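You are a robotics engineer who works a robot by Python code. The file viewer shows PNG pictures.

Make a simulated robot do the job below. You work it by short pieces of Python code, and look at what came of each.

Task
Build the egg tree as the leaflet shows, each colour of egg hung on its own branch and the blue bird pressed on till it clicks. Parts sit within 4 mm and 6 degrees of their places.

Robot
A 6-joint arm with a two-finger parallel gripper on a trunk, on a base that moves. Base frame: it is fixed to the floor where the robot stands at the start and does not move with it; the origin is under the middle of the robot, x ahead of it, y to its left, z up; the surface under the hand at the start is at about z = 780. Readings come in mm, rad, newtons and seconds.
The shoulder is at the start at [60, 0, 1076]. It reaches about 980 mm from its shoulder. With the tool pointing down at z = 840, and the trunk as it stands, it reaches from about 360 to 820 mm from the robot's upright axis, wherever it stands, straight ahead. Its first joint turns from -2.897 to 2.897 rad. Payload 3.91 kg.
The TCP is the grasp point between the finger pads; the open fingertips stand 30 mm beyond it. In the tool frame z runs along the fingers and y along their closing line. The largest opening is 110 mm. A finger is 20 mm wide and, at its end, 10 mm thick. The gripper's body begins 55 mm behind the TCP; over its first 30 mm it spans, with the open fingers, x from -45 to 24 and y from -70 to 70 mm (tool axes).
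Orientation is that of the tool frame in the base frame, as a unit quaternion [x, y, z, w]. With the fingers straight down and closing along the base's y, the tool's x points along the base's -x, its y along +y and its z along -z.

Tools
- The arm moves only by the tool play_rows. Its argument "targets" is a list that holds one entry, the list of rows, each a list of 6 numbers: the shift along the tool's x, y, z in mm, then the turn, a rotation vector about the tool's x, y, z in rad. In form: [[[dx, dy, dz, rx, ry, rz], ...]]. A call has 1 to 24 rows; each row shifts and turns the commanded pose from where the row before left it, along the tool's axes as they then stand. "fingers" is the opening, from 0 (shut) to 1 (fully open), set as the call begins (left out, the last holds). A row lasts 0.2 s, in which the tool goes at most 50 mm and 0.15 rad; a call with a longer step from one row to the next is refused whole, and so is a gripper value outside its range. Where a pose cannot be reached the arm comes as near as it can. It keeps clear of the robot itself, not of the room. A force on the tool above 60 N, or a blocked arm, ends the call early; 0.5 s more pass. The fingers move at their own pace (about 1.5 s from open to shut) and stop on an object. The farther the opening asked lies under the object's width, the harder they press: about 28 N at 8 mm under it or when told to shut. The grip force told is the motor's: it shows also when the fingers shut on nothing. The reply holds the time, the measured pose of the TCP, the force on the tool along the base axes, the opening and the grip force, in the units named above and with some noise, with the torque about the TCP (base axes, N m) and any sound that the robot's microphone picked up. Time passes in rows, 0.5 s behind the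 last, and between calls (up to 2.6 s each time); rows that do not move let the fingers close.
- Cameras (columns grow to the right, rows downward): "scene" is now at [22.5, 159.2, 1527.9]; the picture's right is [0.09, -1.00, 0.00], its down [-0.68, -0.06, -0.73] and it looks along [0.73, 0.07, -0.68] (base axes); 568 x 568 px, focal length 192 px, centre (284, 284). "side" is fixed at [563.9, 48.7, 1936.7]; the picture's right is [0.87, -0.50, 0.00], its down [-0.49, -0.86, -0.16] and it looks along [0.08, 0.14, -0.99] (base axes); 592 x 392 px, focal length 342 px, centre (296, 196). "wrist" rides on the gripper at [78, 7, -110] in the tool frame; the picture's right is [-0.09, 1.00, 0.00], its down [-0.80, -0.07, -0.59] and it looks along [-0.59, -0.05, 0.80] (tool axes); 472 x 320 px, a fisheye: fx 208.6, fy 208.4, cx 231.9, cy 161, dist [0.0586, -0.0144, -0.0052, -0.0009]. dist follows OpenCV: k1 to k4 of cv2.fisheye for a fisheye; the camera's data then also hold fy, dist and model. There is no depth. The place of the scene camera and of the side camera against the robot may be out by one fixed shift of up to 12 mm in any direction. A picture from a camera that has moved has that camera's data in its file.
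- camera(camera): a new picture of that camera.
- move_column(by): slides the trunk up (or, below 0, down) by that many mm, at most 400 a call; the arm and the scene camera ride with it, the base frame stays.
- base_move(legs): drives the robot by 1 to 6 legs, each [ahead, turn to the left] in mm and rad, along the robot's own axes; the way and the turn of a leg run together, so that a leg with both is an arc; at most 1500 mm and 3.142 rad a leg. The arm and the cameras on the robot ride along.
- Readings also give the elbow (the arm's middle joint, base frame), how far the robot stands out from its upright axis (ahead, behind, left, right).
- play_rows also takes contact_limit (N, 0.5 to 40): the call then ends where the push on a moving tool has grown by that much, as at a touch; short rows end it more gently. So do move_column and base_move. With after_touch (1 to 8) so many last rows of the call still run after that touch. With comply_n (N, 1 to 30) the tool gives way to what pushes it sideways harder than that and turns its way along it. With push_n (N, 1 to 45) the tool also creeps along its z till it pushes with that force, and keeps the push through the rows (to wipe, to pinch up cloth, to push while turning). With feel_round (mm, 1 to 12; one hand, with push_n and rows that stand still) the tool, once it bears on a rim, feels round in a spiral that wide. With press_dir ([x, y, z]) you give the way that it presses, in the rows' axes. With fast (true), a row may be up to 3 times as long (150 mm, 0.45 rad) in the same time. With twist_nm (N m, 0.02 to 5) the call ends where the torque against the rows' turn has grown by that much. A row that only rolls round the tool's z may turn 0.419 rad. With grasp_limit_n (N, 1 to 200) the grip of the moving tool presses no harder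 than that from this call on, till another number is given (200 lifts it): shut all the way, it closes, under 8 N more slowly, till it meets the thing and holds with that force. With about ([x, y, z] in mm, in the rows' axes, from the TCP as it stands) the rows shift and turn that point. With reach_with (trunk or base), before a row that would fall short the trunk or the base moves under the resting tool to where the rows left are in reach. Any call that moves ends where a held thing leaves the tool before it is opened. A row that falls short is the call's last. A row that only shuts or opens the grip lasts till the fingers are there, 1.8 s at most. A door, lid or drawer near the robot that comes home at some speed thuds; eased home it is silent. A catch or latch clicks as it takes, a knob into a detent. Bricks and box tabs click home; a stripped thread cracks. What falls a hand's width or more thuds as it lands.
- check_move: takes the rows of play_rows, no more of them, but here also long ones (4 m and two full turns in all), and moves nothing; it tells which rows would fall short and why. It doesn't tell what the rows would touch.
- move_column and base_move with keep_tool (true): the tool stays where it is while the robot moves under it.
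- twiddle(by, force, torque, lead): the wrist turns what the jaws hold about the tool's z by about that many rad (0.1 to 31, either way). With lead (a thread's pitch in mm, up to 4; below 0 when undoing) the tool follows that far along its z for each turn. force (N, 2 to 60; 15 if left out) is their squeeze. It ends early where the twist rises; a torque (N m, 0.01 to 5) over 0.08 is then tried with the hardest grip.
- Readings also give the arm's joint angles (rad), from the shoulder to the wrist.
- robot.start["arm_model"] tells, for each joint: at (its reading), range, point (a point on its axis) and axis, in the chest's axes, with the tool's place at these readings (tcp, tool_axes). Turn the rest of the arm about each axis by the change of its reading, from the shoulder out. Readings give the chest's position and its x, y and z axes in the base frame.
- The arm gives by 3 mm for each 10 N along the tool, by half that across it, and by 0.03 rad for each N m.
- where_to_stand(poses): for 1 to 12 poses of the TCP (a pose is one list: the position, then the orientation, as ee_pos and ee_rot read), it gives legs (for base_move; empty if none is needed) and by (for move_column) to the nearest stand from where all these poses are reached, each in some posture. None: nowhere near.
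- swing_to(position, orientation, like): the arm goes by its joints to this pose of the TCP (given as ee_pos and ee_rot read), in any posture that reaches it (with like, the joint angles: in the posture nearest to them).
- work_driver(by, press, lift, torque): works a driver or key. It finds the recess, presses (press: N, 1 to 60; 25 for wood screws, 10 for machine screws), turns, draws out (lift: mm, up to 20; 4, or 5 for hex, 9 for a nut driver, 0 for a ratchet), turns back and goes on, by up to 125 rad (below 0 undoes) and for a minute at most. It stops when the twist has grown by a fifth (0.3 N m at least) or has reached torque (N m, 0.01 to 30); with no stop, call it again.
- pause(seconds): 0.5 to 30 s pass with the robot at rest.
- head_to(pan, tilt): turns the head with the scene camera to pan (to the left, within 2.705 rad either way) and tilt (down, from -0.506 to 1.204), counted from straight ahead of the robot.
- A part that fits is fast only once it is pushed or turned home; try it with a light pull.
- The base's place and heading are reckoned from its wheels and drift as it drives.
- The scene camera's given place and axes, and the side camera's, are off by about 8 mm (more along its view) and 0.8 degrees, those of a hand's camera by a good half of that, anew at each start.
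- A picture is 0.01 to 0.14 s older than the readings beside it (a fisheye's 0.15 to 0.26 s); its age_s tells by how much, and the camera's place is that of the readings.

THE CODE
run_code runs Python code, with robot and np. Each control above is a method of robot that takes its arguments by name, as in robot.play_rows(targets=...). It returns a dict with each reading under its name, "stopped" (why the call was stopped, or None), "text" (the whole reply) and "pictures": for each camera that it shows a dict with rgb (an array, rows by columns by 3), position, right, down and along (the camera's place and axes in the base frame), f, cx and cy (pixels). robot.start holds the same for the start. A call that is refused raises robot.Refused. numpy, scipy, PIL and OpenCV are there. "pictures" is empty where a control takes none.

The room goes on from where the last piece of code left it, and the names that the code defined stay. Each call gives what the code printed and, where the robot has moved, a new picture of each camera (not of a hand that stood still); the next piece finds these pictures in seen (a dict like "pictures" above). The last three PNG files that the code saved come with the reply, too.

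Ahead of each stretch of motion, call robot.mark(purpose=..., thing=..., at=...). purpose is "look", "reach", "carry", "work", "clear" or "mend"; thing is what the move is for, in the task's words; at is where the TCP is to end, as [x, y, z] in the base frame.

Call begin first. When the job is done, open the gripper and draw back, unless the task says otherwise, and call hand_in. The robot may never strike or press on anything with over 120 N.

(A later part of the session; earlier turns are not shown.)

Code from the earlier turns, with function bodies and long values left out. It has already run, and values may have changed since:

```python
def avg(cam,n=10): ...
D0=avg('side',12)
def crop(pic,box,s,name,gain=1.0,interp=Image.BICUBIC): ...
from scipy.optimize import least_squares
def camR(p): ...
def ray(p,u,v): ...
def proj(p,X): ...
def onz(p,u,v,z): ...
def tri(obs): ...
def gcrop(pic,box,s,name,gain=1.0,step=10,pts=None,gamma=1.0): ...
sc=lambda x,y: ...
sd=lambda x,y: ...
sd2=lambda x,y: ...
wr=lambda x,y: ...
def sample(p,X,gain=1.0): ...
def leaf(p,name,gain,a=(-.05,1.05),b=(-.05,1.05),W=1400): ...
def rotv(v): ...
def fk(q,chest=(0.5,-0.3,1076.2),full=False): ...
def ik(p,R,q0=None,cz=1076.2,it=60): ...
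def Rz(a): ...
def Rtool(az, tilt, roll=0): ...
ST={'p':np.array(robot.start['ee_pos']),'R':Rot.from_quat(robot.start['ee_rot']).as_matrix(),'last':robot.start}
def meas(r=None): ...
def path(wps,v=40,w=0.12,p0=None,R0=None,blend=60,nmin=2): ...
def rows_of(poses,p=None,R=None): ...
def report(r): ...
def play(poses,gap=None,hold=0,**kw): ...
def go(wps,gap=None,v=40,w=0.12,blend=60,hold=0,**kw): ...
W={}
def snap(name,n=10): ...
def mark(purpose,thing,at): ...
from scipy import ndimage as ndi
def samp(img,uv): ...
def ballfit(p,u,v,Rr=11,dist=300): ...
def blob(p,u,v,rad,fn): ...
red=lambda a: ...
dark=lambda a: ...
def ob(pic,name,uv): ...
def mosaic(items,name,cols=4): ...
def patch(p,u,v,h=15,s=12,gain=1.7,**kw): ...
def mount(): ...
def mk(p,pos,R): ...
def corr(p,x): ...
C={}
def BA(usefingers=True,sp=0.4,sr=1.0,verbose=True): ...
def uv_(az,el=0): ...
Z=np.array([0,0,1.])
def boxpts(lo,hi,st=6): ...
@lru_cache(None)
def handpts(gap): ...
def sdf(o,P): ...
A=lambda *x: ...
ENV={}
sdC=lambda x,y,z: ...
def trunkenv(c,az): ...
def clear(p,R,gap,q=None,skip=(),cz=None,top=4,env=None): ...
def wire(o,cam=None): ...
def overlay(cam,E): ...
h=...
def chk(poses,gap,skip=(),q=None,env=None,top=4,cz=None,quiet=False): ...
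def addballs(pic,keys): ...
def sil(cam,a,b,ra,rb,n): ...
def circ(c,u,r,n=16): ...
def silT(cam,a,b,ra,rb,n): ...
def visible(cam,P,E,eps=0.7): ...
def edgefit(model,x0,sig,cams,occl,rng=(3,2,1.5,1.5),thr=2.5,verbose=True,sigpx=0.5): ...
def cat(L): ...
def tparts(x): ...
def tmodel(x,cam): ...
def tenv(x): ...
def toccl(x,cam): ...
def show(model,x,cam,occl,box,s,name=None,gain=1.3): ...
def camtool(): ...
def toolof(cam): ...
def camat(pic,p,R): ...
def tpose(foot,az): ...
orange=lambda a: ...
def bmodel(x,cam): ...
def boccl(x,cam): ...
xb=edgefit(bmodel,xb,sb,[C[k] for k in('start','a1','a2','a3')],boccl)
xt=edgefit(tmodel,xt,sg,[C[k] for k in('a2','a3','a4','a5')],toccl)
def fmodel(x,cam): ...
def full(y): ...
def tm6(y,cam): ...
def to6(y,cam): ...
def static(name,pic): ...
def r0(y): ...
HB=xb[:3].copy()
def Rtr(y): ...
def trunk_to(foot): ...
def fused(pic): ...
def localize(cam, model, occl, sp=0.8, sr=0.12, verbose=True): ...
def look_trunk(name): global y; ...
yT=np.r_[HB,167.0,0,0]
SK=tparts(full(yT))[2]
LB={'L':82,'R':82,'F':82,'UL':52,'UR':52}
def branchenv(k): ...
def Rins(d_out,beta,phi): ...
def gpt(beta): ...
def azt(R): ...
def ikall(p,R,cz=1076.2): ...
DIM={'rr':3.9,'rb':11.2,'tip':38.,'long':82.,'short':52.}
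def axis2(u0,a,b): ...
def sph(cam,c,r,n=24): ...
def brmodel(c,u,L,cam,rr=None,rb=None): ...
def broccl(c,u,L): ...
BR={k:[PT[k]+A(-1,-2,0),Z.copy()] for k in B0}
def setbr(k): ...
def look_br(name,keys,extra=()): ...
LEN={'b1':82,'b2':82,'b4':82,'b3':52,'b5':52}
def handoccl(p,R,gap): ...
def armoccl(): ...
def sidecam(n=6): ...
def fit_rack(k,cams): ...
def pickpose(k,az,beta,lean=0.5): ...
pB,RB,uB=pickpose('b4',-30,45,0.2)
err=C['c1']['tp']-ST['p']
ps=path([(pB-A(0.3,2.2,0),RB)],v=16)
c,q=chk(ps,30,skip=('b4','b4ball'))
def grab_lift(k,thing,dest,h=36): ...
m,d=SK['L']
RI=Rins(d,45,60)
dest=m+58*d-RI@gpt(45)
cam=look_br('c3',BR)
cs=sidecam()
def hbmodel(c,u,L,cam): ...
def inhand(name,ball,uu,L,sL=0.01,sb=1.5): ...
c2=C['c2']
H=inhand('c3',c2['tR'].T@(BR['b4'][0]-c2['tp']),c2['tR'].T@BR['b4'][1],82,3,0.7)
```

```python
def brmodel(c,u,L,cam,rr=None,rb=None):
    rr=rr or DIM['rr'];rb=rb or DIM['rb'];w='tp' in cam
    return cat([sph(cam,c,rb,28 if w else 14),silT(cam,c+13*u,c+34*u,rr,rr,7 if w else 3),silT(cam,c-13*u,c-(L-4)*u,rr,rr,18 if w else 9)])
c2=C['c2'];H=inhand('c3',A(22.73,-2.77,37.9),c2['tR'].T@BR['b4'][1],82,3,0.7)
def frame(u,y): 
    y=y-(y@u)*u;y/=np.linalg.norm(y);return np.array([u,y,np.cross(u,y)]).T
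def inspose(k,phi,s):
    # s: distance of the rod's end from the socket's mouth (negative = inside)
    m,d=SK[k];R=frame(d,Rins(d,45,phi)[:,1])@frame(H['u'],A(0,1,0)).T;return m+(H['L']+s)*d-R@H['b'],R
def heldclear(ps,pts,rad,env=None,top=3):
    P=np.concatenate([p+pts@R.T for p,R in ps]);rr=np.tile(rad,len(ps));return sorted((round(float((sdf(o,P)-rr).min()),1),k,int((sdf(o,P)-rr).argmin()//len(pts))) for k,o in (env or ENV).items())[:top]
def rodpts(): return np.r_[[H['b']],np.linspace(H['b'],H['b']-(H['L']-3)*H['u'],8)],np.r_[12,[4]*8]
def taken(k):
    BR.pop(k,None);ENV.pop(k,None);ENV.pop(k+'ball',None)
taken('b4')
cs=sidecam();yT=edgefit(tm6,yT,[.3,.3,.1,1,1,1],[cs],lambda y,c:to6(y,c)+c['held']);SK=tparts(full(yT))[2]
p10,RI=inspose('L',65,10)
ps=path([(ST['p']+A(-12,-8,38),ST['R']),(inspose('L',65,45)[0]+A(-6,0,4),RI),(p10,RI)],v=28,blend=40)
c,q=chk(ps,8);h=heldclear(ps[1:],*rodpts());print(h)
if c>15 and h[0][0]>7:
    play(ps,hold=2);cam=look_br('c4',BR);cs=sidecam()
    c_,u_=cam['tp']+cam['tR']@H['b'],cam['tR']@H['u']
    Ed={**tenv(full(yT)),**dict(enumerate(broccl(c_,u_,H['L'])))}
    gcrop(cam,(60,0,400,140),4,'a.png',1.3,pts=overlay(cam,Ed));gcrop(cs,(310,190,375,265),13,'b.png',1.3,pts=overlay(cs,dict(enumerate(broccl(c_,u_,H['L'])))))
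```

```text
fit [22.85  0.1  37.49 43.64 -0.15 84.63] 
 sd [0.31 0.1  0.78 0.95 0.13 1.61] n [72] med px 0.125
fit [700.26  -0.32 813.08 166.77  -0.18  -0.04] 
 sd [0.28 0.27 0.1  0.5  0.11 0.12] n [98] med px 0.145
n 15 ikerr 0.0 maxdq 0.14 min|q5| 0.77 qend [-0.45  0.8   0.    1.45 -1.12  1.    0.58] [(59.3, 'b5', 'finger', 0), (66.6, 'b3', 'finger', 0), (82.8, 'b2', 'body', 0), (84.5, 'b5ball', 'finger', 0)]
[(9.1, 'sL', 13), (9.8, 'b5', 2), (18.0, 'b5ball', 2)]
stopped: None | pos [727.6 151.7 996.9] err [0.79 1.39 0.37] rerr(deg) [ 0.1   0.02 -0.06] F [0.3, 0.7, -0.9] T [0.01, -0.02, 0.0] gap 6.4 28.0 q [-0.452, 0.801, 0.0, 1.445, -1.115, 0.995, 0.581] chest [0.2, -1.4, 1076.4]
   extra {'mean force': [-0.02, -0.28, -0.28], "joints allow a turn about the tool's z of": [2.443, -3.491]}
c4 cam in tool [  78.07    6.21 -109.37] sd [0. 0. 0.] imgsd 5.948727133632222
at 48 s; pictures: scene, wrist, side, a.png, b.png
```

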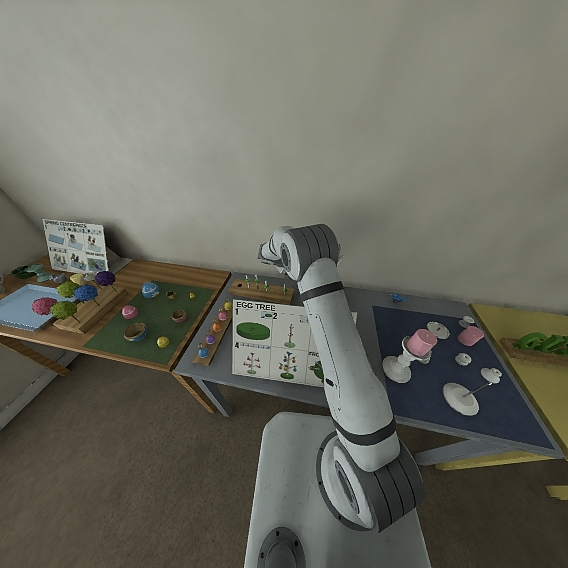

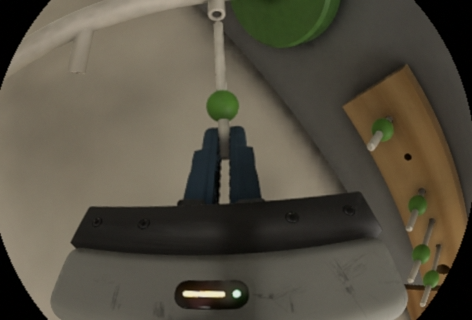

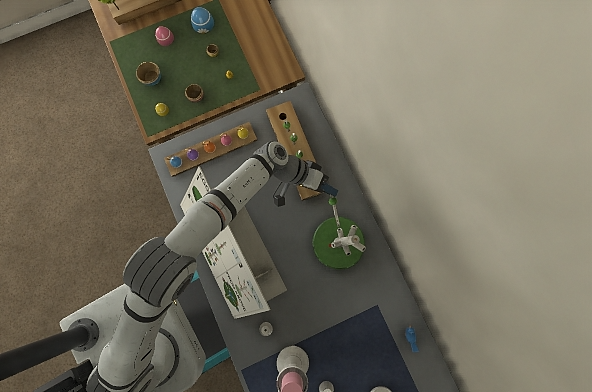

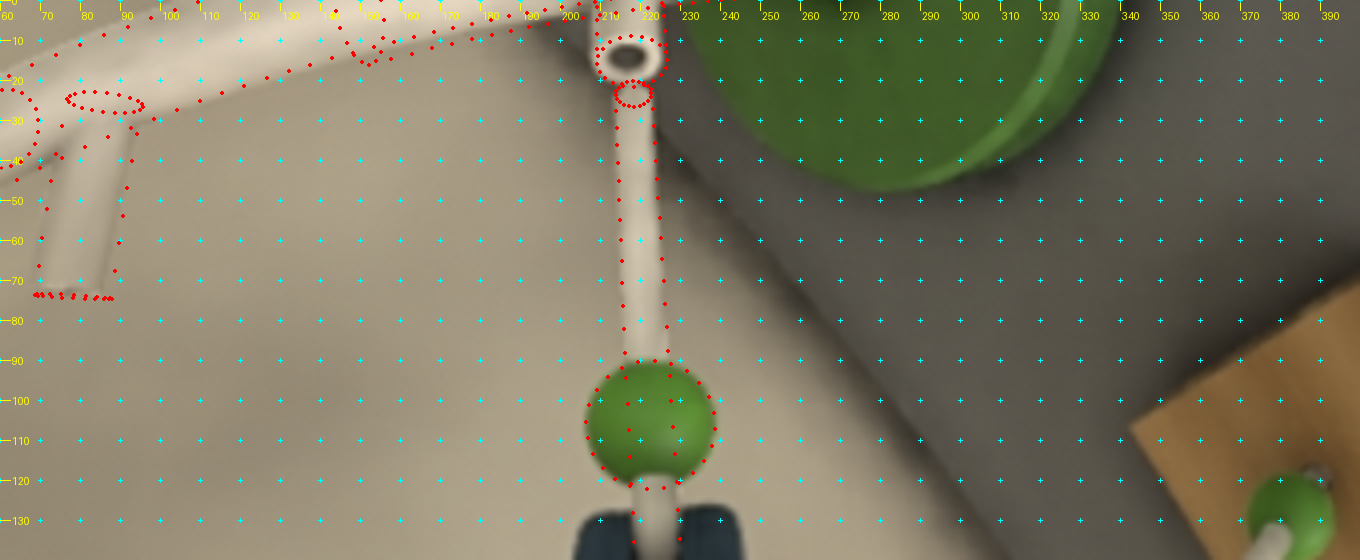

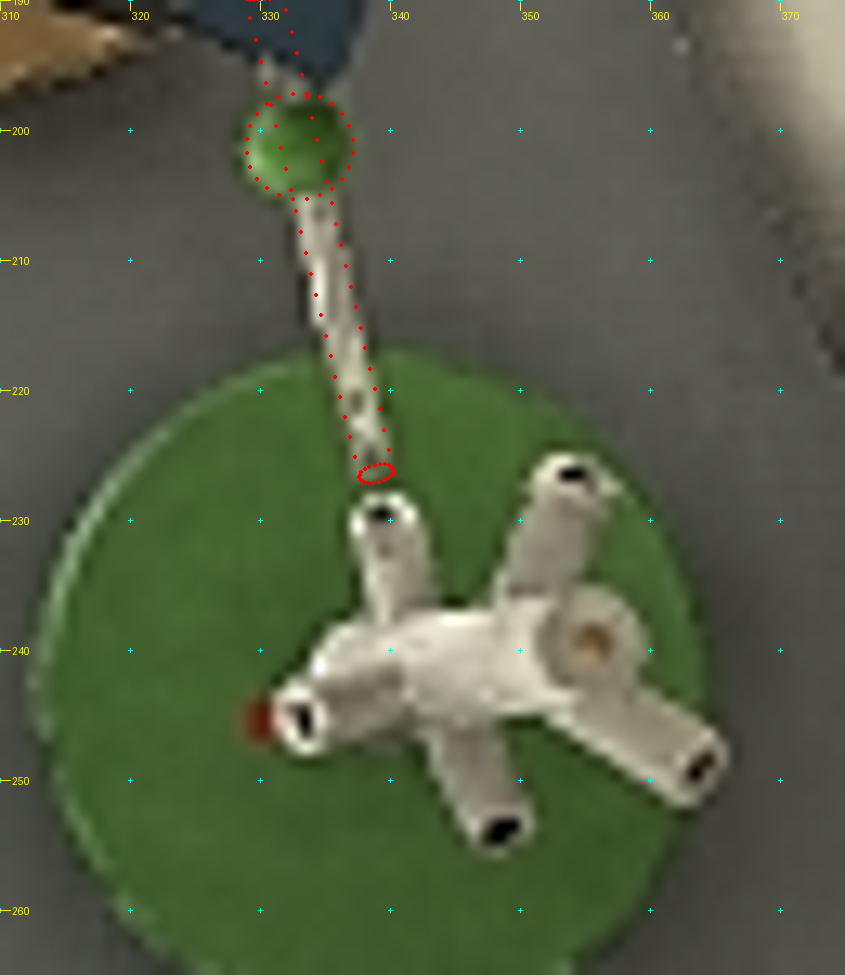

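```python
def xfo(E,R,t):
    return [(e[0],R@e[1]+t,R@e[2]+t,e[3]) if e[0]!='box' else (e[0],R@e[1]+t,R@e[2],e[3]) for e in E]
INST={}
def instocc(): return [o for k,(c,u) in INST.items() for o in broccl(c,u,LB[k]-20)]+[o for k,o in ENV.items() if k.startswith('E_')]
def treemodel(yy,c):
    b=xb.copy();b[:2]=yy[:2];return cat([tm6(yy,c),bmodel(b,c)])
def treeoccl(yy,c):
    b=xb.copy();b[:2]=yy[:2];return to6(yy,c)+boccl(b,c)+instocc()
def un(b,t): b,t=np.radians([b,t]);return -A(np.sin(b)*np.cos(t),np.sin(t),np.cos(b)*np.cos(t))
def joint(cam,cs,k,sL=.3,stree=.3):
    global yT,SK,H
    p0,R0=cam['tp'],cam['tR']
    def st(x):
        p=p0+x[:3];R=rotv(np.radians(x[3:6]))@R0;return p,R,p+R@x[6:9],R@un(x[9],x[10]),x[11],x[12:18]
    def m(x,c):
        p,R,b,u,L,yy=st(x);P,N,T=cat([treemodel(yy,c),hbmodel(b,u,L,c)])
        if 'tp' in c: Q=R0@R.T;return (P-p)@Q.T+p0,N@Q.T,T@Q.T
        return P,N,T
    def oc(x,c):
        p,R,b,u,L,yy=st(x);E=treeoccl(yy,c)+broccl(b,u,L)
        if 'tp' in c: Q=R0@R.T;return xfo(E,Q,p0-Q@p)
        return E
    x0=np.r_[np.zeros(6),H['b'],np.degrees(np.arctan2(-H['u'][0],-H['u'][2])),np.degrees(-np.arcsin(H['u'][1])),H['L'],yT]
    x=edgefit(m,x0,[.8]*3+[.12]*3+[.5,.3,.8,1.2,.4,sL]+[stree,stree,.05,.5,.3,.3],[cam,cs],oc,verbose=False)
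    p,R,b,u,L,yT=st(x);H={'b':x[6:9],'u':un(x[9],x[10]),'L':L};SK=tparts(full(yT))[2];ENV.update(tenv(full(yT)));mm,d=SK[k]
    e=b-L*u-mm;s=e@d;lat=e-s*d;h=np.cross(Z,d);h/=np.linalg.norm(h);v=np.cross(d,h)
    print('dtool',x[:6],'inhand',x[6:12],'tree',yT);print('end s',round(s,2),'lateral h,v',A(lat@h,lat@v),'angle h,v',np.degrees([u@h,u@v]),'tool err',p-ST['p'])
    uv=proj(cs,mm).astype(int);cw=proj(cam,mm).astype(int)
    mosaic([show(m,x,cam,oc,(cw[0]-40,0,cw[0]+40,90),9),show(m,x,cs,oc,(uv[0]-28,uv[1]-32,uv[0]+28,uv[1]+32),12)],'a.png',2)
    return camat(cam,p,R),s,lat
C['c4'],s,lat=joint(cam,cs,'L',sL=2)
for n in('a13','c1','c2'): C[n]=localize(fused(W[n]),lambda c:treemodel(yT,c),lambda c:treeoccl(yT,c),verbose=False)
C['c4']['held']=broccl(C['c4']['tp']+C['c4']['tR']@H['b'],C['c4']['tR']@H['u'],H['L'])
x2=edgefit(tmodel,full(yT),[.3,.3,.01,.5,.3,.3,.3,.5,.2,.3,3,2,.3,.4,.3,2,2,.2,3,1],[C[n] for n in('a13','c1','c2','c4')]+[cs],lambda x,c:toccl(x,c)+c.get('held',[]))
mosaic([show(tmodel,x2,C['c2'],toccl,(40,160,100,235),9),show(tmodel,x2,C['a13'],toccl,(170,80,250,180),7),show(tmodel,x2,C['c4'],toccl,(50,0,120,85),8)],'b.png',3)
```

```text
dtool [ 0.    1.66 -0.82 -0.1   0.43  0.01] inhand [22.75  0.01 37.67 43.48 -0.24 85.92] tree [698.74  -0.08 813.08 166.52  -0.07   0.31]
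end s 10.9 lateral h,v [-0.44 -1.21] angle h,v [ 0.33 -0.13] tool err [0.53 2.47 0.03]
fit [698.5   -0.17 813.08 166.65  -0.13   0.43  14.66  10.05   7.95  37.12  31.85 122.93 108.27 128.45 148.67 238.88 256.29   4.08  -1.09  -0.09] 
 sd [0.15 0.24 0.01 0.19 0.1  0.07 0.12 0.18 0.07 0.17 0.56 0.58 0.11 0.3  0.26 0.27 1.52 0.09 1.22 0.38] n [99, 78, 88, 106, 85] med px 0.25
at 48 s; pictures: a.png, b.png
```

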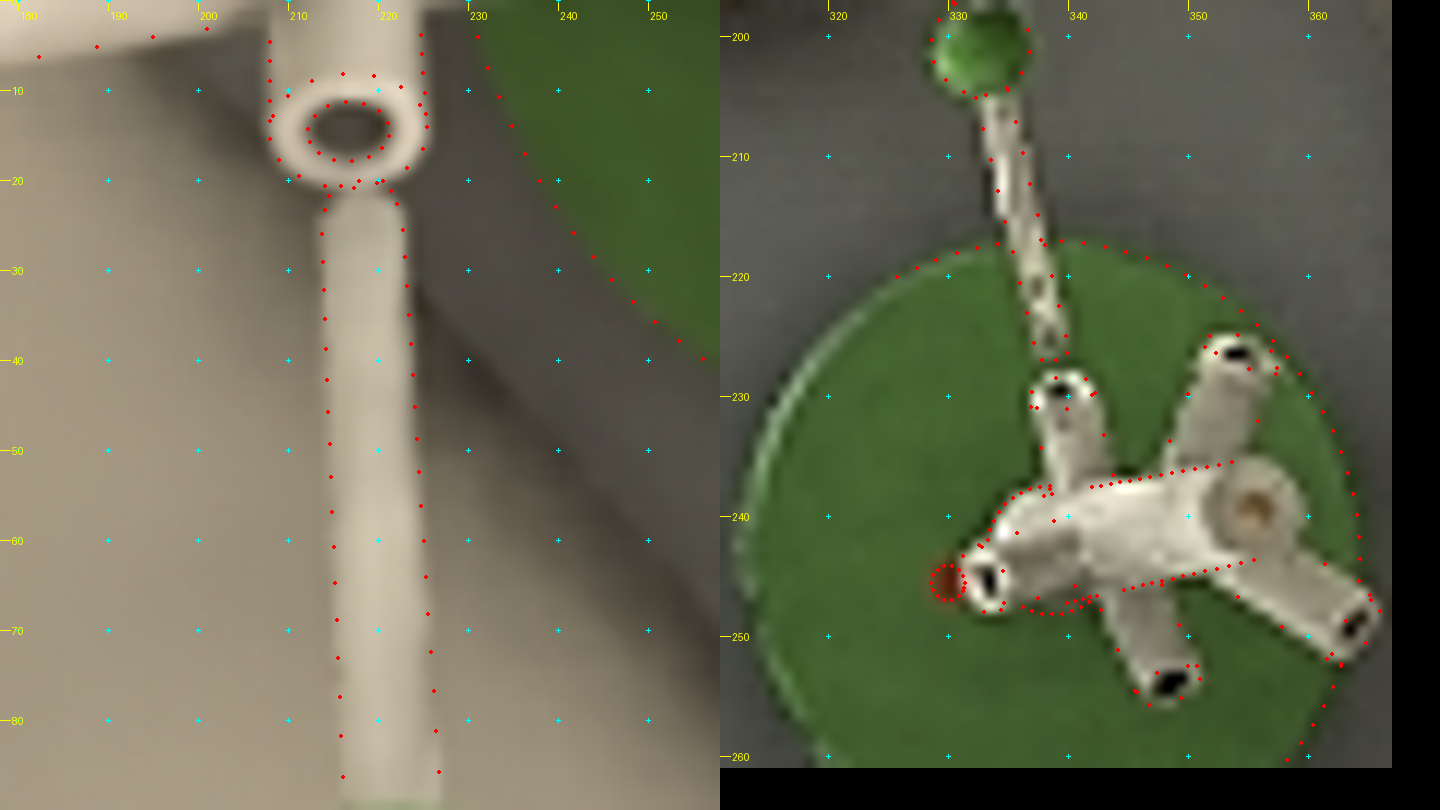

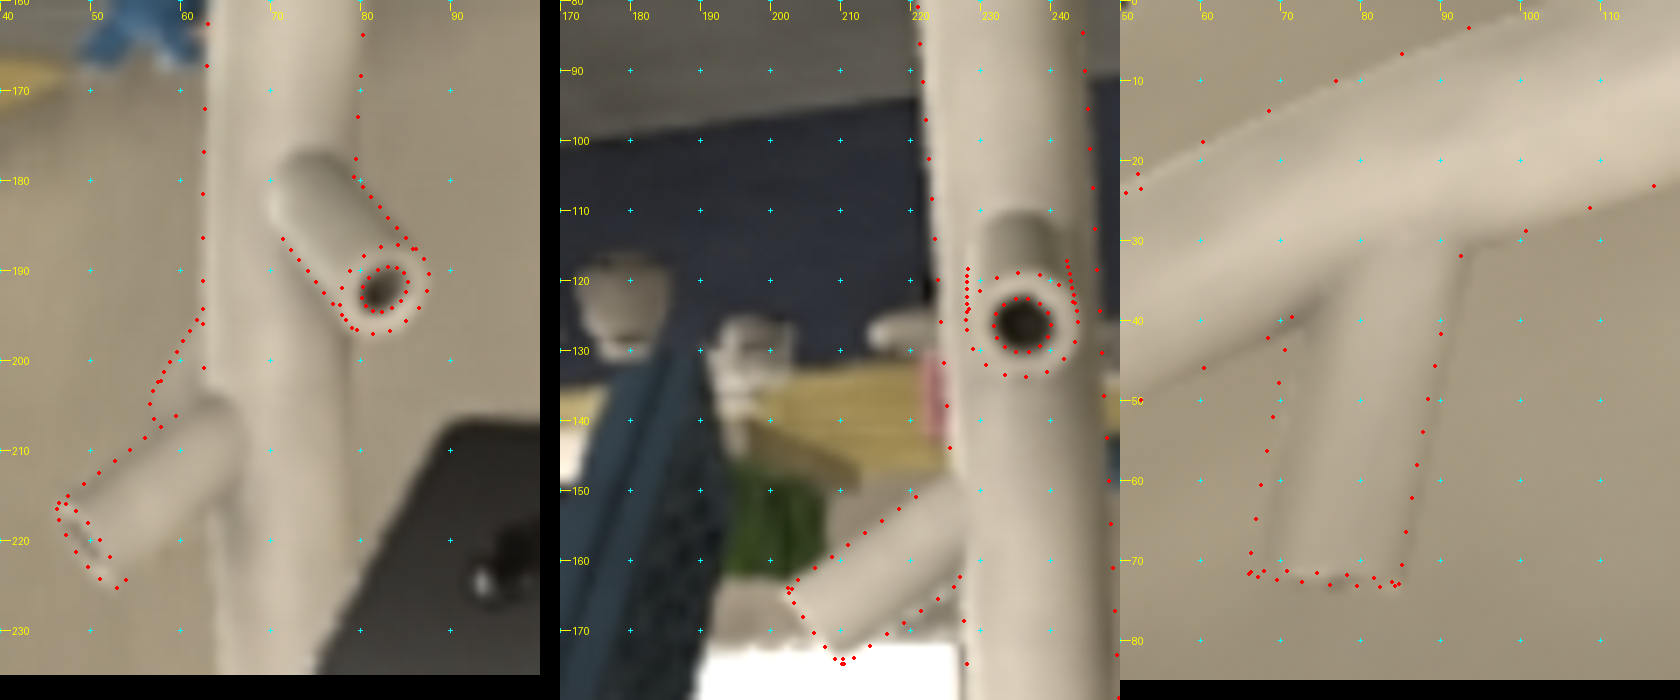

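```python
xt[8]=7.9;xt[9]=37.2;xt[10]=32;xt[11]=124.5;xt[12:17]=[108.3,128.3,148.3,238.3,258.3];xt[18]=0;xt[19]=0
def treemodel(yy,c):
    b=xb.copy();b[:2]=yy[:2];return cat([tm6(yy,c),bmodel(b,c)]) if 'tp' in c else tmodel(full(yy),c)
yT=np.r_[HB,166.8,-0.1,0]
C['c4'],s,lat=joint(cam,cs,'L',sL=2,stree=.05)
d=SK['L'][1];p=ST['p']-lat;R=ST['R']
mark('work','long branch into the lower left socket',p-(s+24)*d)
r=play([(p-t*d,R) for t in np.linspace(0,s-2,5)[1:]],contact_limit=3,hold=2)
cam=look_br('c5',BR);cs=sidecam();C['c5'],s,lat=joint(cam,cs,'L',stree=.05)
```

```text
dtool [ 0.19  1.12 -0.88 -0.02  0.02  0.04] inhand [22.85  0.03 37.38 43.71 -0.22 85.55] tree [700.27  -0.25 813.08 166.95  -0.12  -0.09]
end s 10.92 lateral h,v [-0.32 -1.2 ] angle h,v [-0.24 -0.47] tool err [ 0.72  1.93 -0.03]
stopped: None | pos [724.4 145.7 993.2] err [-0.25  3.32  0.36] rerr(deg) [ 0.1   0.02 -0.06] F [-0.2, -0.1, 0.5] T [-0.03, -0.04, 0.02] gap 6.4 28.4 q [-0.443, 0.796, 0.0, 1.466, -1.127, 0.983, 0.597] chest [0.2, -1.5, 1076.4]
   extra {'mean force': [-0.01, 0.28, -0.64], "joints allow a turn about the tool's z of": [2.269, -3.491]}
c5 cam in tool [  77.02    6.06 -109.17] sd [0. 0. 0.] imgsd 3.919170642998095
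dtool [ 0.73 -1.57 -1.99 -0.01  0.    0.06] inhand [22.89  0.05 37.29 45.07 -0.13 85.74] tree [700.27  -0.24 813.08 166.94  -0.18  -0.08]
end s 0.85 lateral h,v [1.72 0.26] angle h,v [-1.45 -0.9 ] tool err [ 0.75  1.39 -1.03]
at 49 s; pictures: scene, wrist, side, a.png
```

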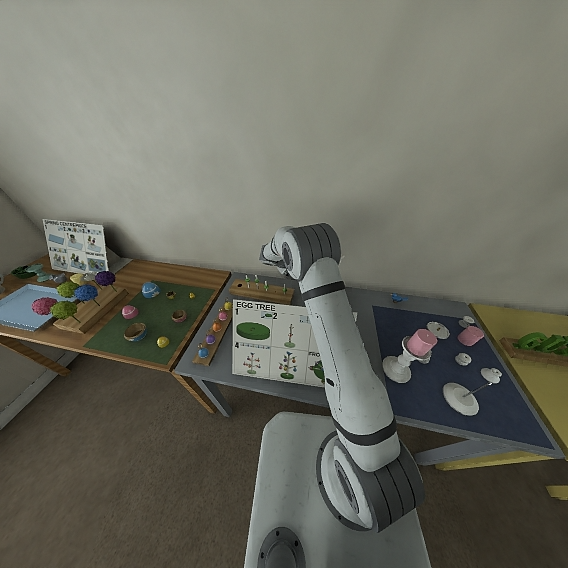

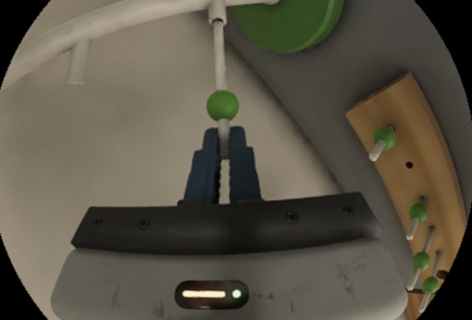

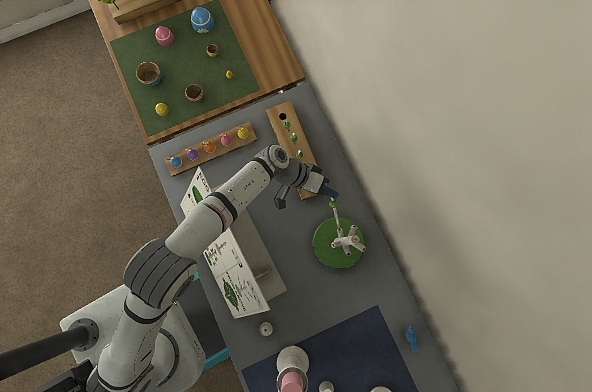

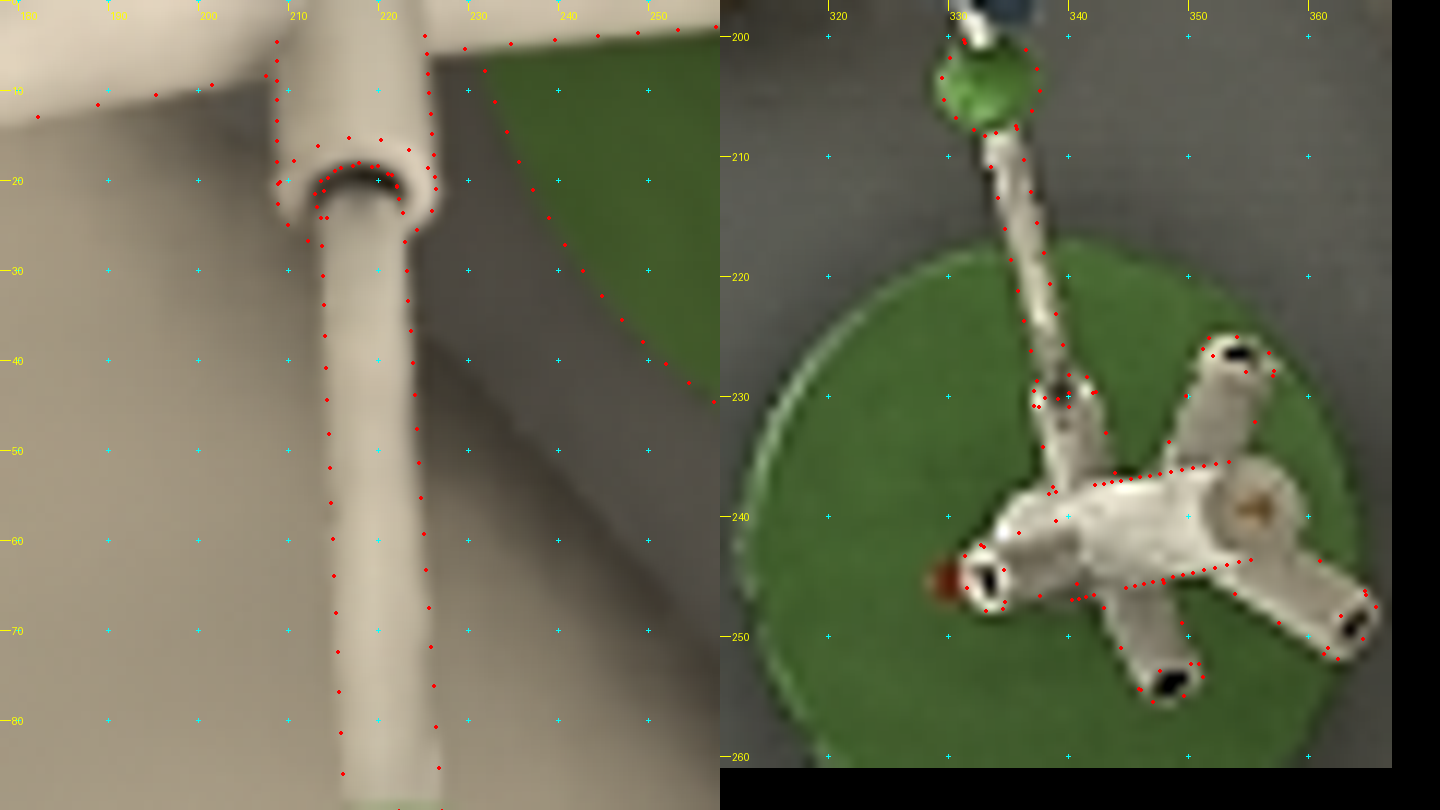

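```python
def joint(cam,cs,k,sL=.3,stree=.05,fixed=False,end=True):
    global yT,SK,H
    p0,R0=cam['tp'],cam['tR']
    def st(x):
        p=p0+x[:3];R=rotv(np.radians(x[3:6]))@R0;return p,R,p+R@x[6:9],R@un(x[9],x[10]),x[11],x[12:18]
    def m(x,c):
        p,R,b,u,L,yy=st(x);P,N,T=cat([treemodel(yy,c),(hbmodel if end else brmodel)(b,u,L,c)])
        if 'tp' in c: Q=R0@R.T;return (P-p)@Q.T+p0,N@Q.T,T@Q.T
        return P,N,T
    def oc(x,c):
        p,R,b,u,L,yy=st(x);E=treeoccl(yy,c)+broccl(b,u,L)
        if 'tp' in c: Q=R0@R.T;return xfo(E,Q,p0-Q@p)
        return E
    x0=np.r_[np.zeros(6),H['b'],np.degrees(np.arctan2(-H['u'][0],-H['u'][2])),np.degrees(-np.arcsin(H['u'][1])),H['L'],yT]
    x=edgefit(m,x0,[.8]*3+[.12]*3+([.03,.03,.03,.03,.03,.01] if fixed else [.5,.3,.8,.8,.4,sL])+[stree,stree,.05,.5,.3,.3],[cam,cs],oc,verbose=False)
    p,R,b,u,L,yT=st(x);H={'b':x[6:9],'u':un(x[9],x[10]),'L':L};SK=tparts(full(yT))[2];ENV.update(tenv(full(yT)));mm,d=SK[k]
    e=b-L*u-mm;s=e@d;lat=e-s*d;h=np.cross(Z,d);h/=np.linalg.norm(h);v=np.cross(d,h)
    print('dtool',x[:6],'inhand',x[6:12],'tree',yT);print('end s',round(s,2),'lateral h,v',A(lat@h,lat@v),'angle h,v',np.degrees([u@h,u@v]),'tool err',p-ST['p'])
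    uv=proj(cs,mm).astype(int);cw=proj(cam,mm).astype(int)
    mosaic([show(m,x,cam,oc,(cw[0]-40,0,cw[0]+40,90),8),show(m,x,cs,oc,(uv[0]-30,uv[1]-34,uv[0]+30,uv[1]+34),10)],'a.png',2)
    return camat(cam,p,R),s,lat
H={'b':A(22.85,0.03,37.38),'u':un(43.8,-0.2),'L':85.2}
C['c5'],s,lat=joint(cam,cs,'L',fixed=True,end=False)
if np.linalg.norm(lat)<1.2:
    d=SK['L'][1];p=ST['p']-0.5*lat;R=ST['R']
    r=play([(p-t*d,R) for t in [1,2,3,4,5.5,7,9,11,13,15,17]],contact_limit=3,hold=2)
    cam=look_br('c6',BR);cs=sidecam();C['c6'],s,lat=joint(cam,cs,'L',end=False,sL=.01)
```

```text
dtool [ 0.4  -1.38 -1.91 -0.01 -0.01  0.1 ] inhand [22.85  0.03 37.38 43.8  -0.2  85.2 ] tree [700.27  -0.24 813.09 167.01  -0.21  -0.12]
end s 1.43 lateral h,v [-0.04 -0.45] angle h,v [-0.3  -0.39] tool err [ 0.43  1.58 -0.94]
stopped: None | pos [721.6 130.1 984. ] err [ 0.22  1.91 -0.07] rerr(deg) [ 0.1   0.02 -0.06] F [-0.1, 0.4, -0.8] T [0.0, 0.01, 0.03] gap 6.5 27.9 q [-0.422, 0.787, 0.0, 1.511, -1.159, 0.953, 0.628] chest [0.3, -1.4, 1076.4]
   extra {'mean force': [-0.17, 0.21, -0.05], "joints allow a turn about the tool's z of": [2.269, -3.491]}
c6 cam in tool [  78.29    5.35 -110.73] sd [0. 0. 0.] imgsd 3.304141196275807
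dtool [ 0.06 -0.18 -0.34 -0.03  0.02 -0.05] inhand [22.75  0.14 37.63 43.61 -0.21 85.2 ] tree [700.27  -0.24 813.09 167.41   0.21  -0.36]
end s -14.52 lateral h,v [0.11 0.52] angle h,v [-0.7  -0.77] tool err [-0.27  1.34  0.81]
at 52 s; pictures: scene, wrist, side, a.png
```

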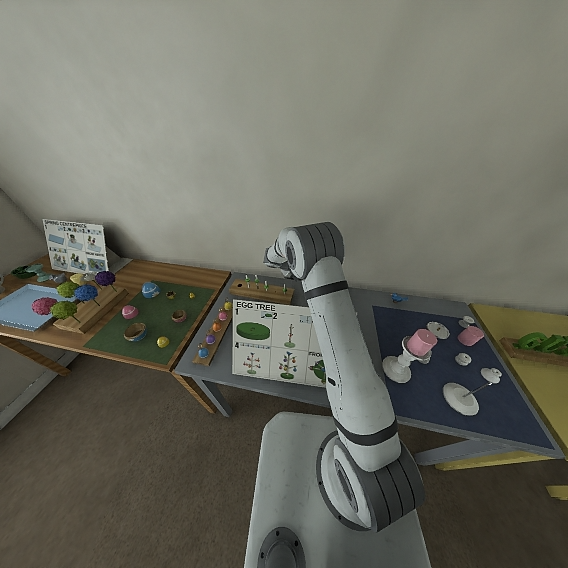

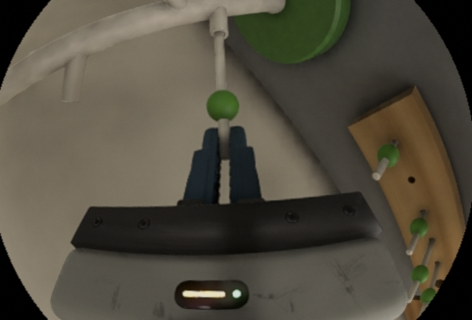

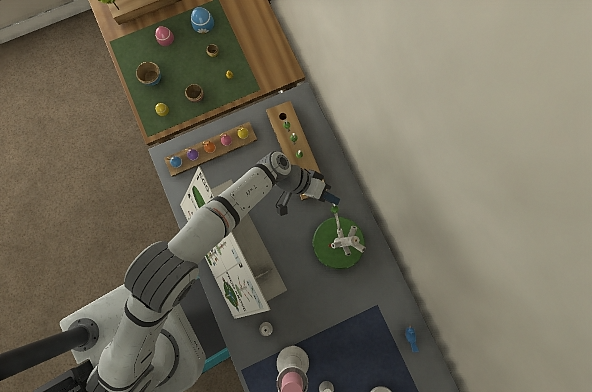

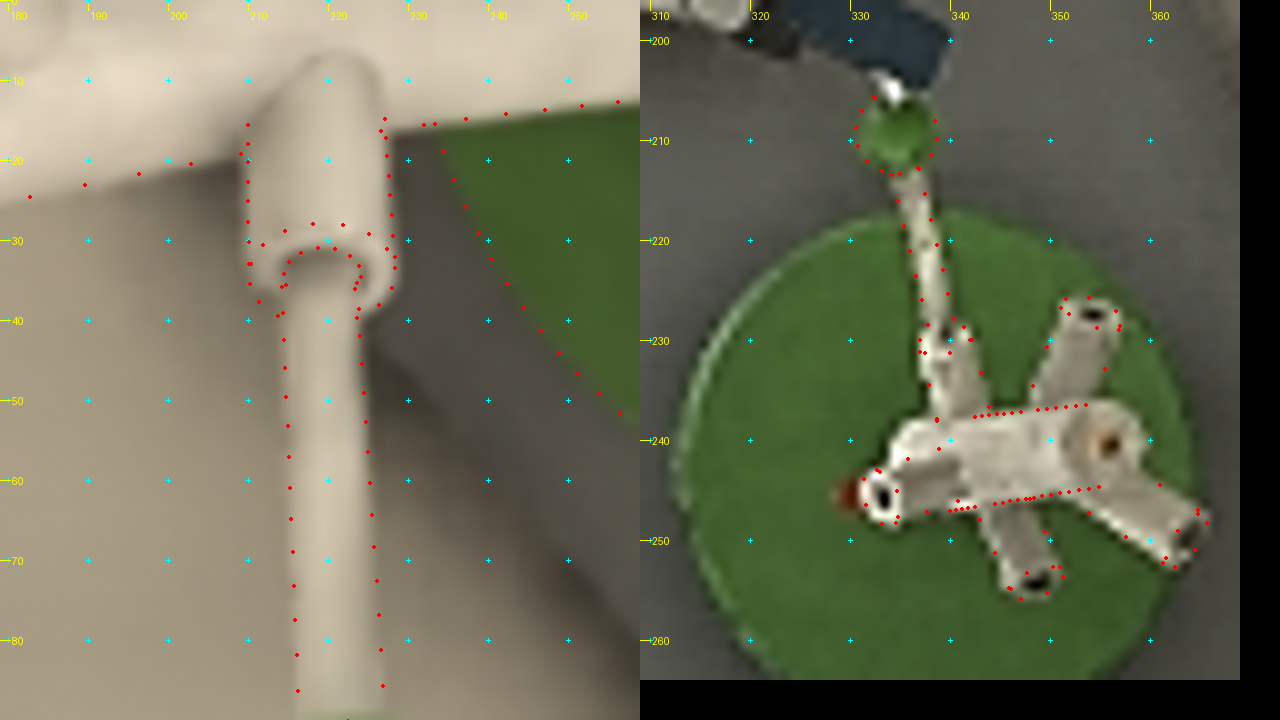

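```python
d=SK['L'][1];p=ST['p']-0.4*lat;R=ST['R']
r=play([(p-t*d,R) for t in np.arange(1,13.1,1)],contact_limit=2.5,hold=2)
print(r['text'])
cam=look_br('c7',BR);cs=sidecam();C['c7'],s,lat=joint(cam,cs,'L',end=False,sL=.01,stree=.5)
def baseshift(cs):
    g=lambda a:np.clip((a[...,1]-a[...,2])/(a.sum(-1)+1),0.03,0.15)
    V,U=np.mgrid[205:282,300:378]+.5;rr=np.hypot(U-338.7,V-242.3);a,b=g(D0['rgb']),g(cs['rgb']);M=(rr>23)&(rr<29)&(ndi.maximum_filter(cs['rgb'].mean(-1)/np.median(cs['rgb'][270:280,330:350]),5)[205:282,300:378]<1.5)
    uv=np.c_[U[M],V[M]];a=ndi.gaussian_filter(a,.8);b=ndi.gaussian_filter(b,.8)
    s=least_squares(lambda x:(samp(b,uv+x/2)-samp(a,uv-x/2))/.01,[0.01,0.01],loss='cauchy',diff_step=None).x
    return onz(cs,338.7+s[0],242.3+s[1],813)-onz(cs,338.7,242.3,813)
print('base shift',baseshift(cs))
```

```text
stopped: stopped in row 11: the force on the tool changed by as much as was asked; the commanded pose now lies on the row's line, as far along as the tool got | pos [720.4 122.6 980. ] err [1.31 5.04 3.05] rerr(deg) [ 0.12 -0.08 -0.01] F [-0.7, 1.0, 0.7] T [-0.03, -0.01, 0.01] gap 6.5 28.3 q [-0.414, 0.789, 0.0, 1.527, -1.175, 0.941, 0.644] chest [0.1, -1.4, 1076.4]
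   extra {"joints allow a turn about the tool's z of": [2.269, -3.665], 'stopped in row 11': "the force on the tool changed by as much as was asked; the commanded pose now lies on the row's line, as far along as the tool got"}
t: 54.5
ee_pos: [720.4, 122.6, 980.0]
ee_rot: [-0.254, 0.866, -0.394, 0.175]
wrist_force: [-0.7, 1.0, 0.7]
ft_torque: [-0.03, -0.01, 0.01]
finger_gap: 6.5
finger_force: 28.3
joint angles: [-0.414, 0.789, 0.0, 1.527, -1.175, 0.941, 0.644]
elbow: [343.5, 125.5, 1330.4]
joints allow a turn about the tool's z of: [2.269, -3.665]
trunk travel left (down, up): [-501.0, 109.0]
robot x, y, heading: [-0.3, 5.7, 0.0]
stands out: [747.0, 260.0, 302.0, 263.0]
chest position: [0.1, -1.4, 1076.4]
chest axes: [[1.0, 0.0001, -0.0001], [-0.0001, 1.0, -0.0001], [0.0001, 0.0001, 1.0]]
head pan, tilt: [0.093, 0.749]
stopped in row 11: the force on the tool changed by as much as was asked; the commanded pose now lies on the row's line, as far along as the tool got
c7 cam in tool [  77.37    7.09 -108.74] sd [0. 0. 0.] imgsd 3.494293145738113
dtool [-0.23 -0.11 -0.49  0.02 -0.02 -0.03] inhand [22.79  0.17 37.59 43.51 -0.19 85.2 ] tree [700.14  -0.54 813.1  167.59   0.05   0.01]
end s -23.87 lateral h,v [-0.19 -0.24] angle h,v [-0.57 -0.45] tool err [-0.29 -0.51 -0.72]
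base shift [-0.3   0.11  0.  ]
at 54 s; pictures: scene, wrist, side, a.png
```

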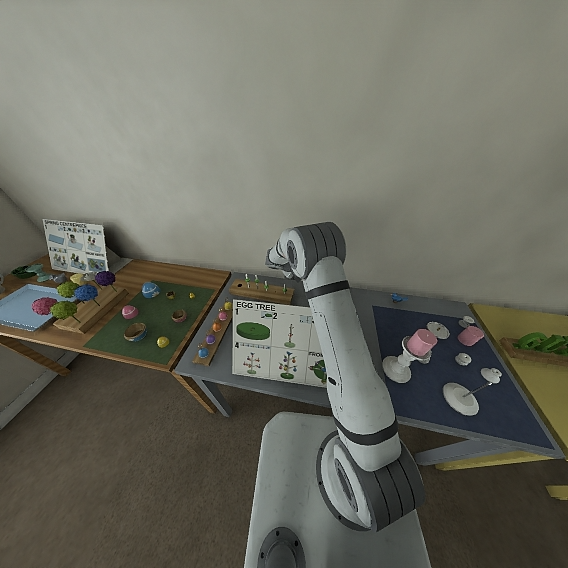

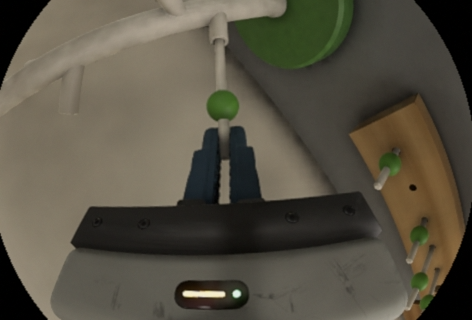

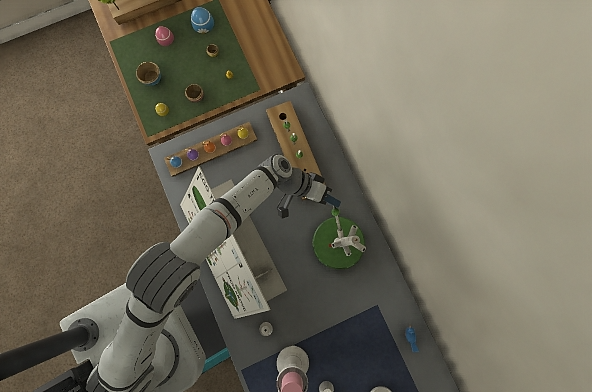

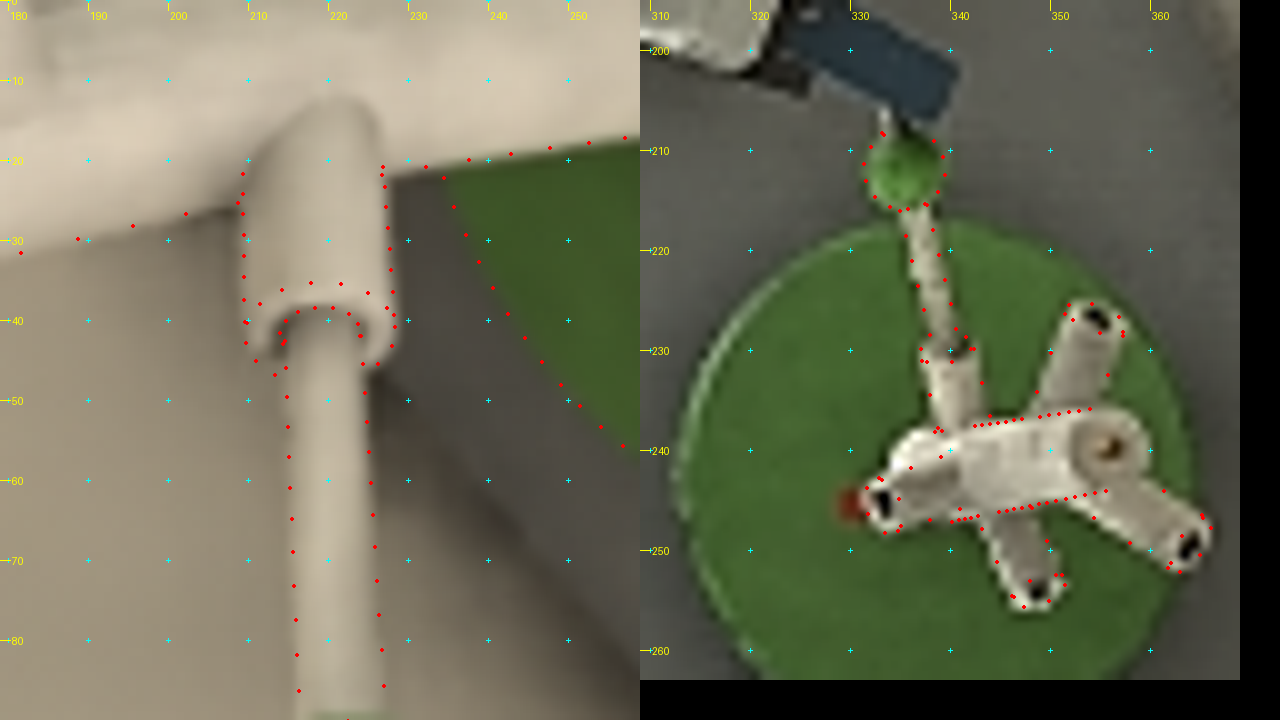

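```python
ST['R']=R;p=ST['p'].copy()
r=play([(p-t*d,R) for t in (1,2,2.8)],hold=3)
print(r['text'].split('head pan')[1])
cam=look_br('c8',BR);cs=sidecam();C['c8'],s,lat=joint(cam,cs,'L',end=False,sL=.01,stree=.8);print('base shift',baseshift(cs))
```

```text
stopped: None | pos [719.9 121.  980.6] err [0.01 0.71 2.1 ] rerr(deg) [-0.04 -0.08  0.09] F [0.5, 2.7, 3.6] T [-0.15, 0.02, -0.01] gap 6.5 27.6 q [-0.414, 0.789, 0.0, 1.531, -1.182, 0.942, 0.648] chest [-0.2, -0.9, 1076.5]
   extra {'mean force': [0.82, 2.4, 3.98], "joints allow a turn about the tool's z of": [2.269, -3.665]}
, tilt: [0.093, 0.749]
c8 cam in tool [  76.89    8.7  -108.05] sd [0. 0. 0.] imgsd 4.190173193475418
dtool [ 0.3   0.73 -0.65 -0.02 -0.01 -0.69] inhand [22.85  0.15 37.32 43.21 -0.26 85.2 ] tree [699.89  -0.74 813.1  167.76   0.45  -0.07]
end s -23.4 lateral h,v [-0.22 -0.18] angle h,v [-0.76 -1.05] tool err [0.46 1.44 0.62]
base shift [-0.25  0.12  0.  ]
at 56 s; pictures: scene, wrist, side, a.png
```

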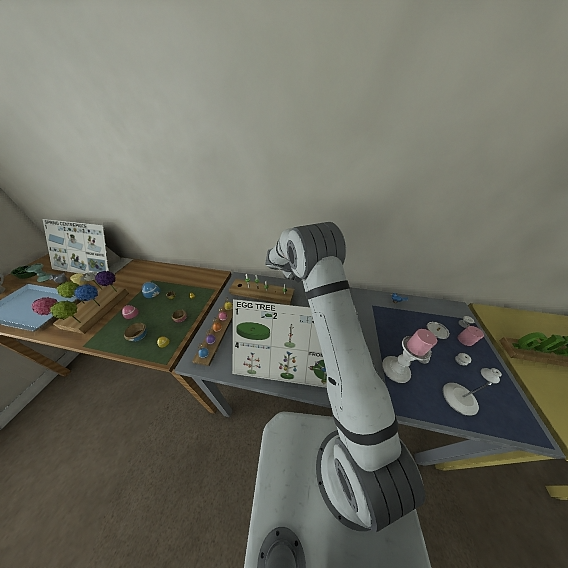

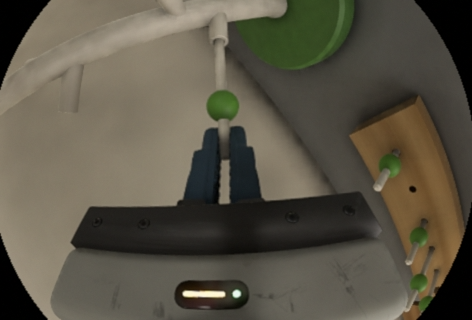

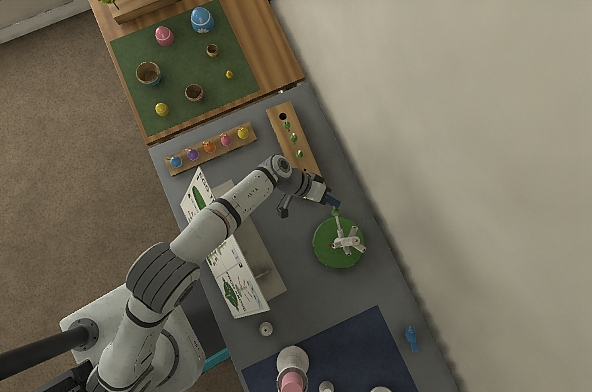

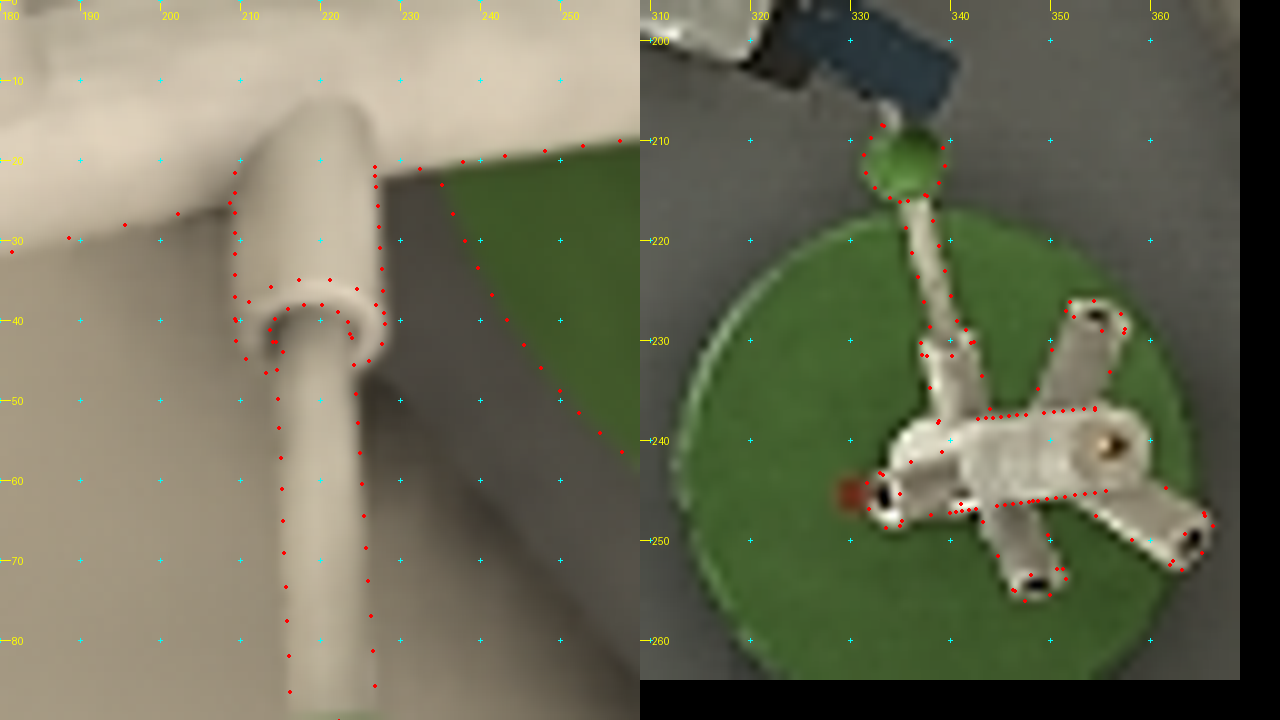

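```python
LB.update(L=85.2,R=85.2,F=85.2,UL=55.2,UR=55.2)
def install(k):
    m,d=SK[k];INST[k]=(m+(LB[k]-24)*d,d.copy());ENV.update(branchenv(k))
def release(k,thing,ease=1.0):
    global yT,SK
    d=SK[k][1];R=ST['R'];p=ST['p']+ease*d;out=p+24*d-22*R[:,2]
    mark('clear',thing,out);play([(p,R)],gap=26,hold=2)
    yT=np.r_[HB,yT[3],0,0];SK=tparts(full(yT))[2];ENV.update(tenv(full(yT)));install(k);return out,R
out,R=release('L','long branch',2.0)
pB,RB,uB=pickpose('b5',-32,55,0.2);pre=pB-34*uv_(-32)+14*Z
ps=path([(out,R),(pre+A(-2,2,55),Rtool(-38,55,-15)),(pre,RB)],v=28,blend=35);c,q=chk(ps,26)
if c>7:
    mark('reach','short branch',pB);play(ps,hold=2);cam=look_br('d1',BR);cs=sidecam();fit_rack('b5',[cam,cs]);print('err',cam['tp']-ST['p'])
    gcrop(cam,(0,0,400,230),3.5,'a.png',1.3,step=20,pts=overlay(cam,{k:o for k,o in ENV.items() if k[0] in'bBs'}))
```

```text
stopped: None | pos [719.5 120.6 979.1] err [-0.75 -1.34 -0.48] rerr(deg) [ 0.12 -0.08 -0.01] F [0.3, 0.2, 0.0] T [-0.01, -0.01, -0.01] gap 25.7 0.1 q [-0.412, 0.785, 0.0, 1.536, -1.18, 0.937, 0.648] chest [-0.1, -1.2, 1076.5]
   extra {'mean force': [0.18, 0.07, -0.08], "joints allow a turn about the tool's z of": [2.269, -3.665]}
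n 15 ikerr 0.0 maxdq 0.15 min|q5| 0.79 qend [-0.58  0.9   0.    1.61 -1.4   0.79  2.28] [(8.4, 'BL', 'finger', 0), (15.4, 'BLball', 'finger', 0), (16.7, 'b5', 'finger', 14), (26.9, 'b5ball', 'finger', 14)]
stopped: None | pos [684.  238.9 892.6] err [-0.7  -1.25  1.13] rerr(deg) [ 0.15  0.15 -0.1 ] F [-0.4, -0.1, 0.5] T [-0.01, 0.04, 0.01] gap 25.7 0.2 q [-0.585, 0.892, 0.0, 1.609, -1.4, 0.792, 2.281] chest [-0.0, -1.1, 1076.5]
   extra {'mean force': [-0.19, 0.03, -0.27], "joints allow a turn about the tool's z of": [0.698, -5.236]}
d1 cam in tool [  77.52    7.86 -110.15] sd [0. 0. 0.] imgsd 3.6220469616683983
b5 2 [720.64 215.76 839.64] lean deg [ 3.87 -3.48] hole [718.88 217.34 813.74]
err [-0.86 -0.56  1.28]
at 60 s; pictures: scene, wrist, side, a.png
```

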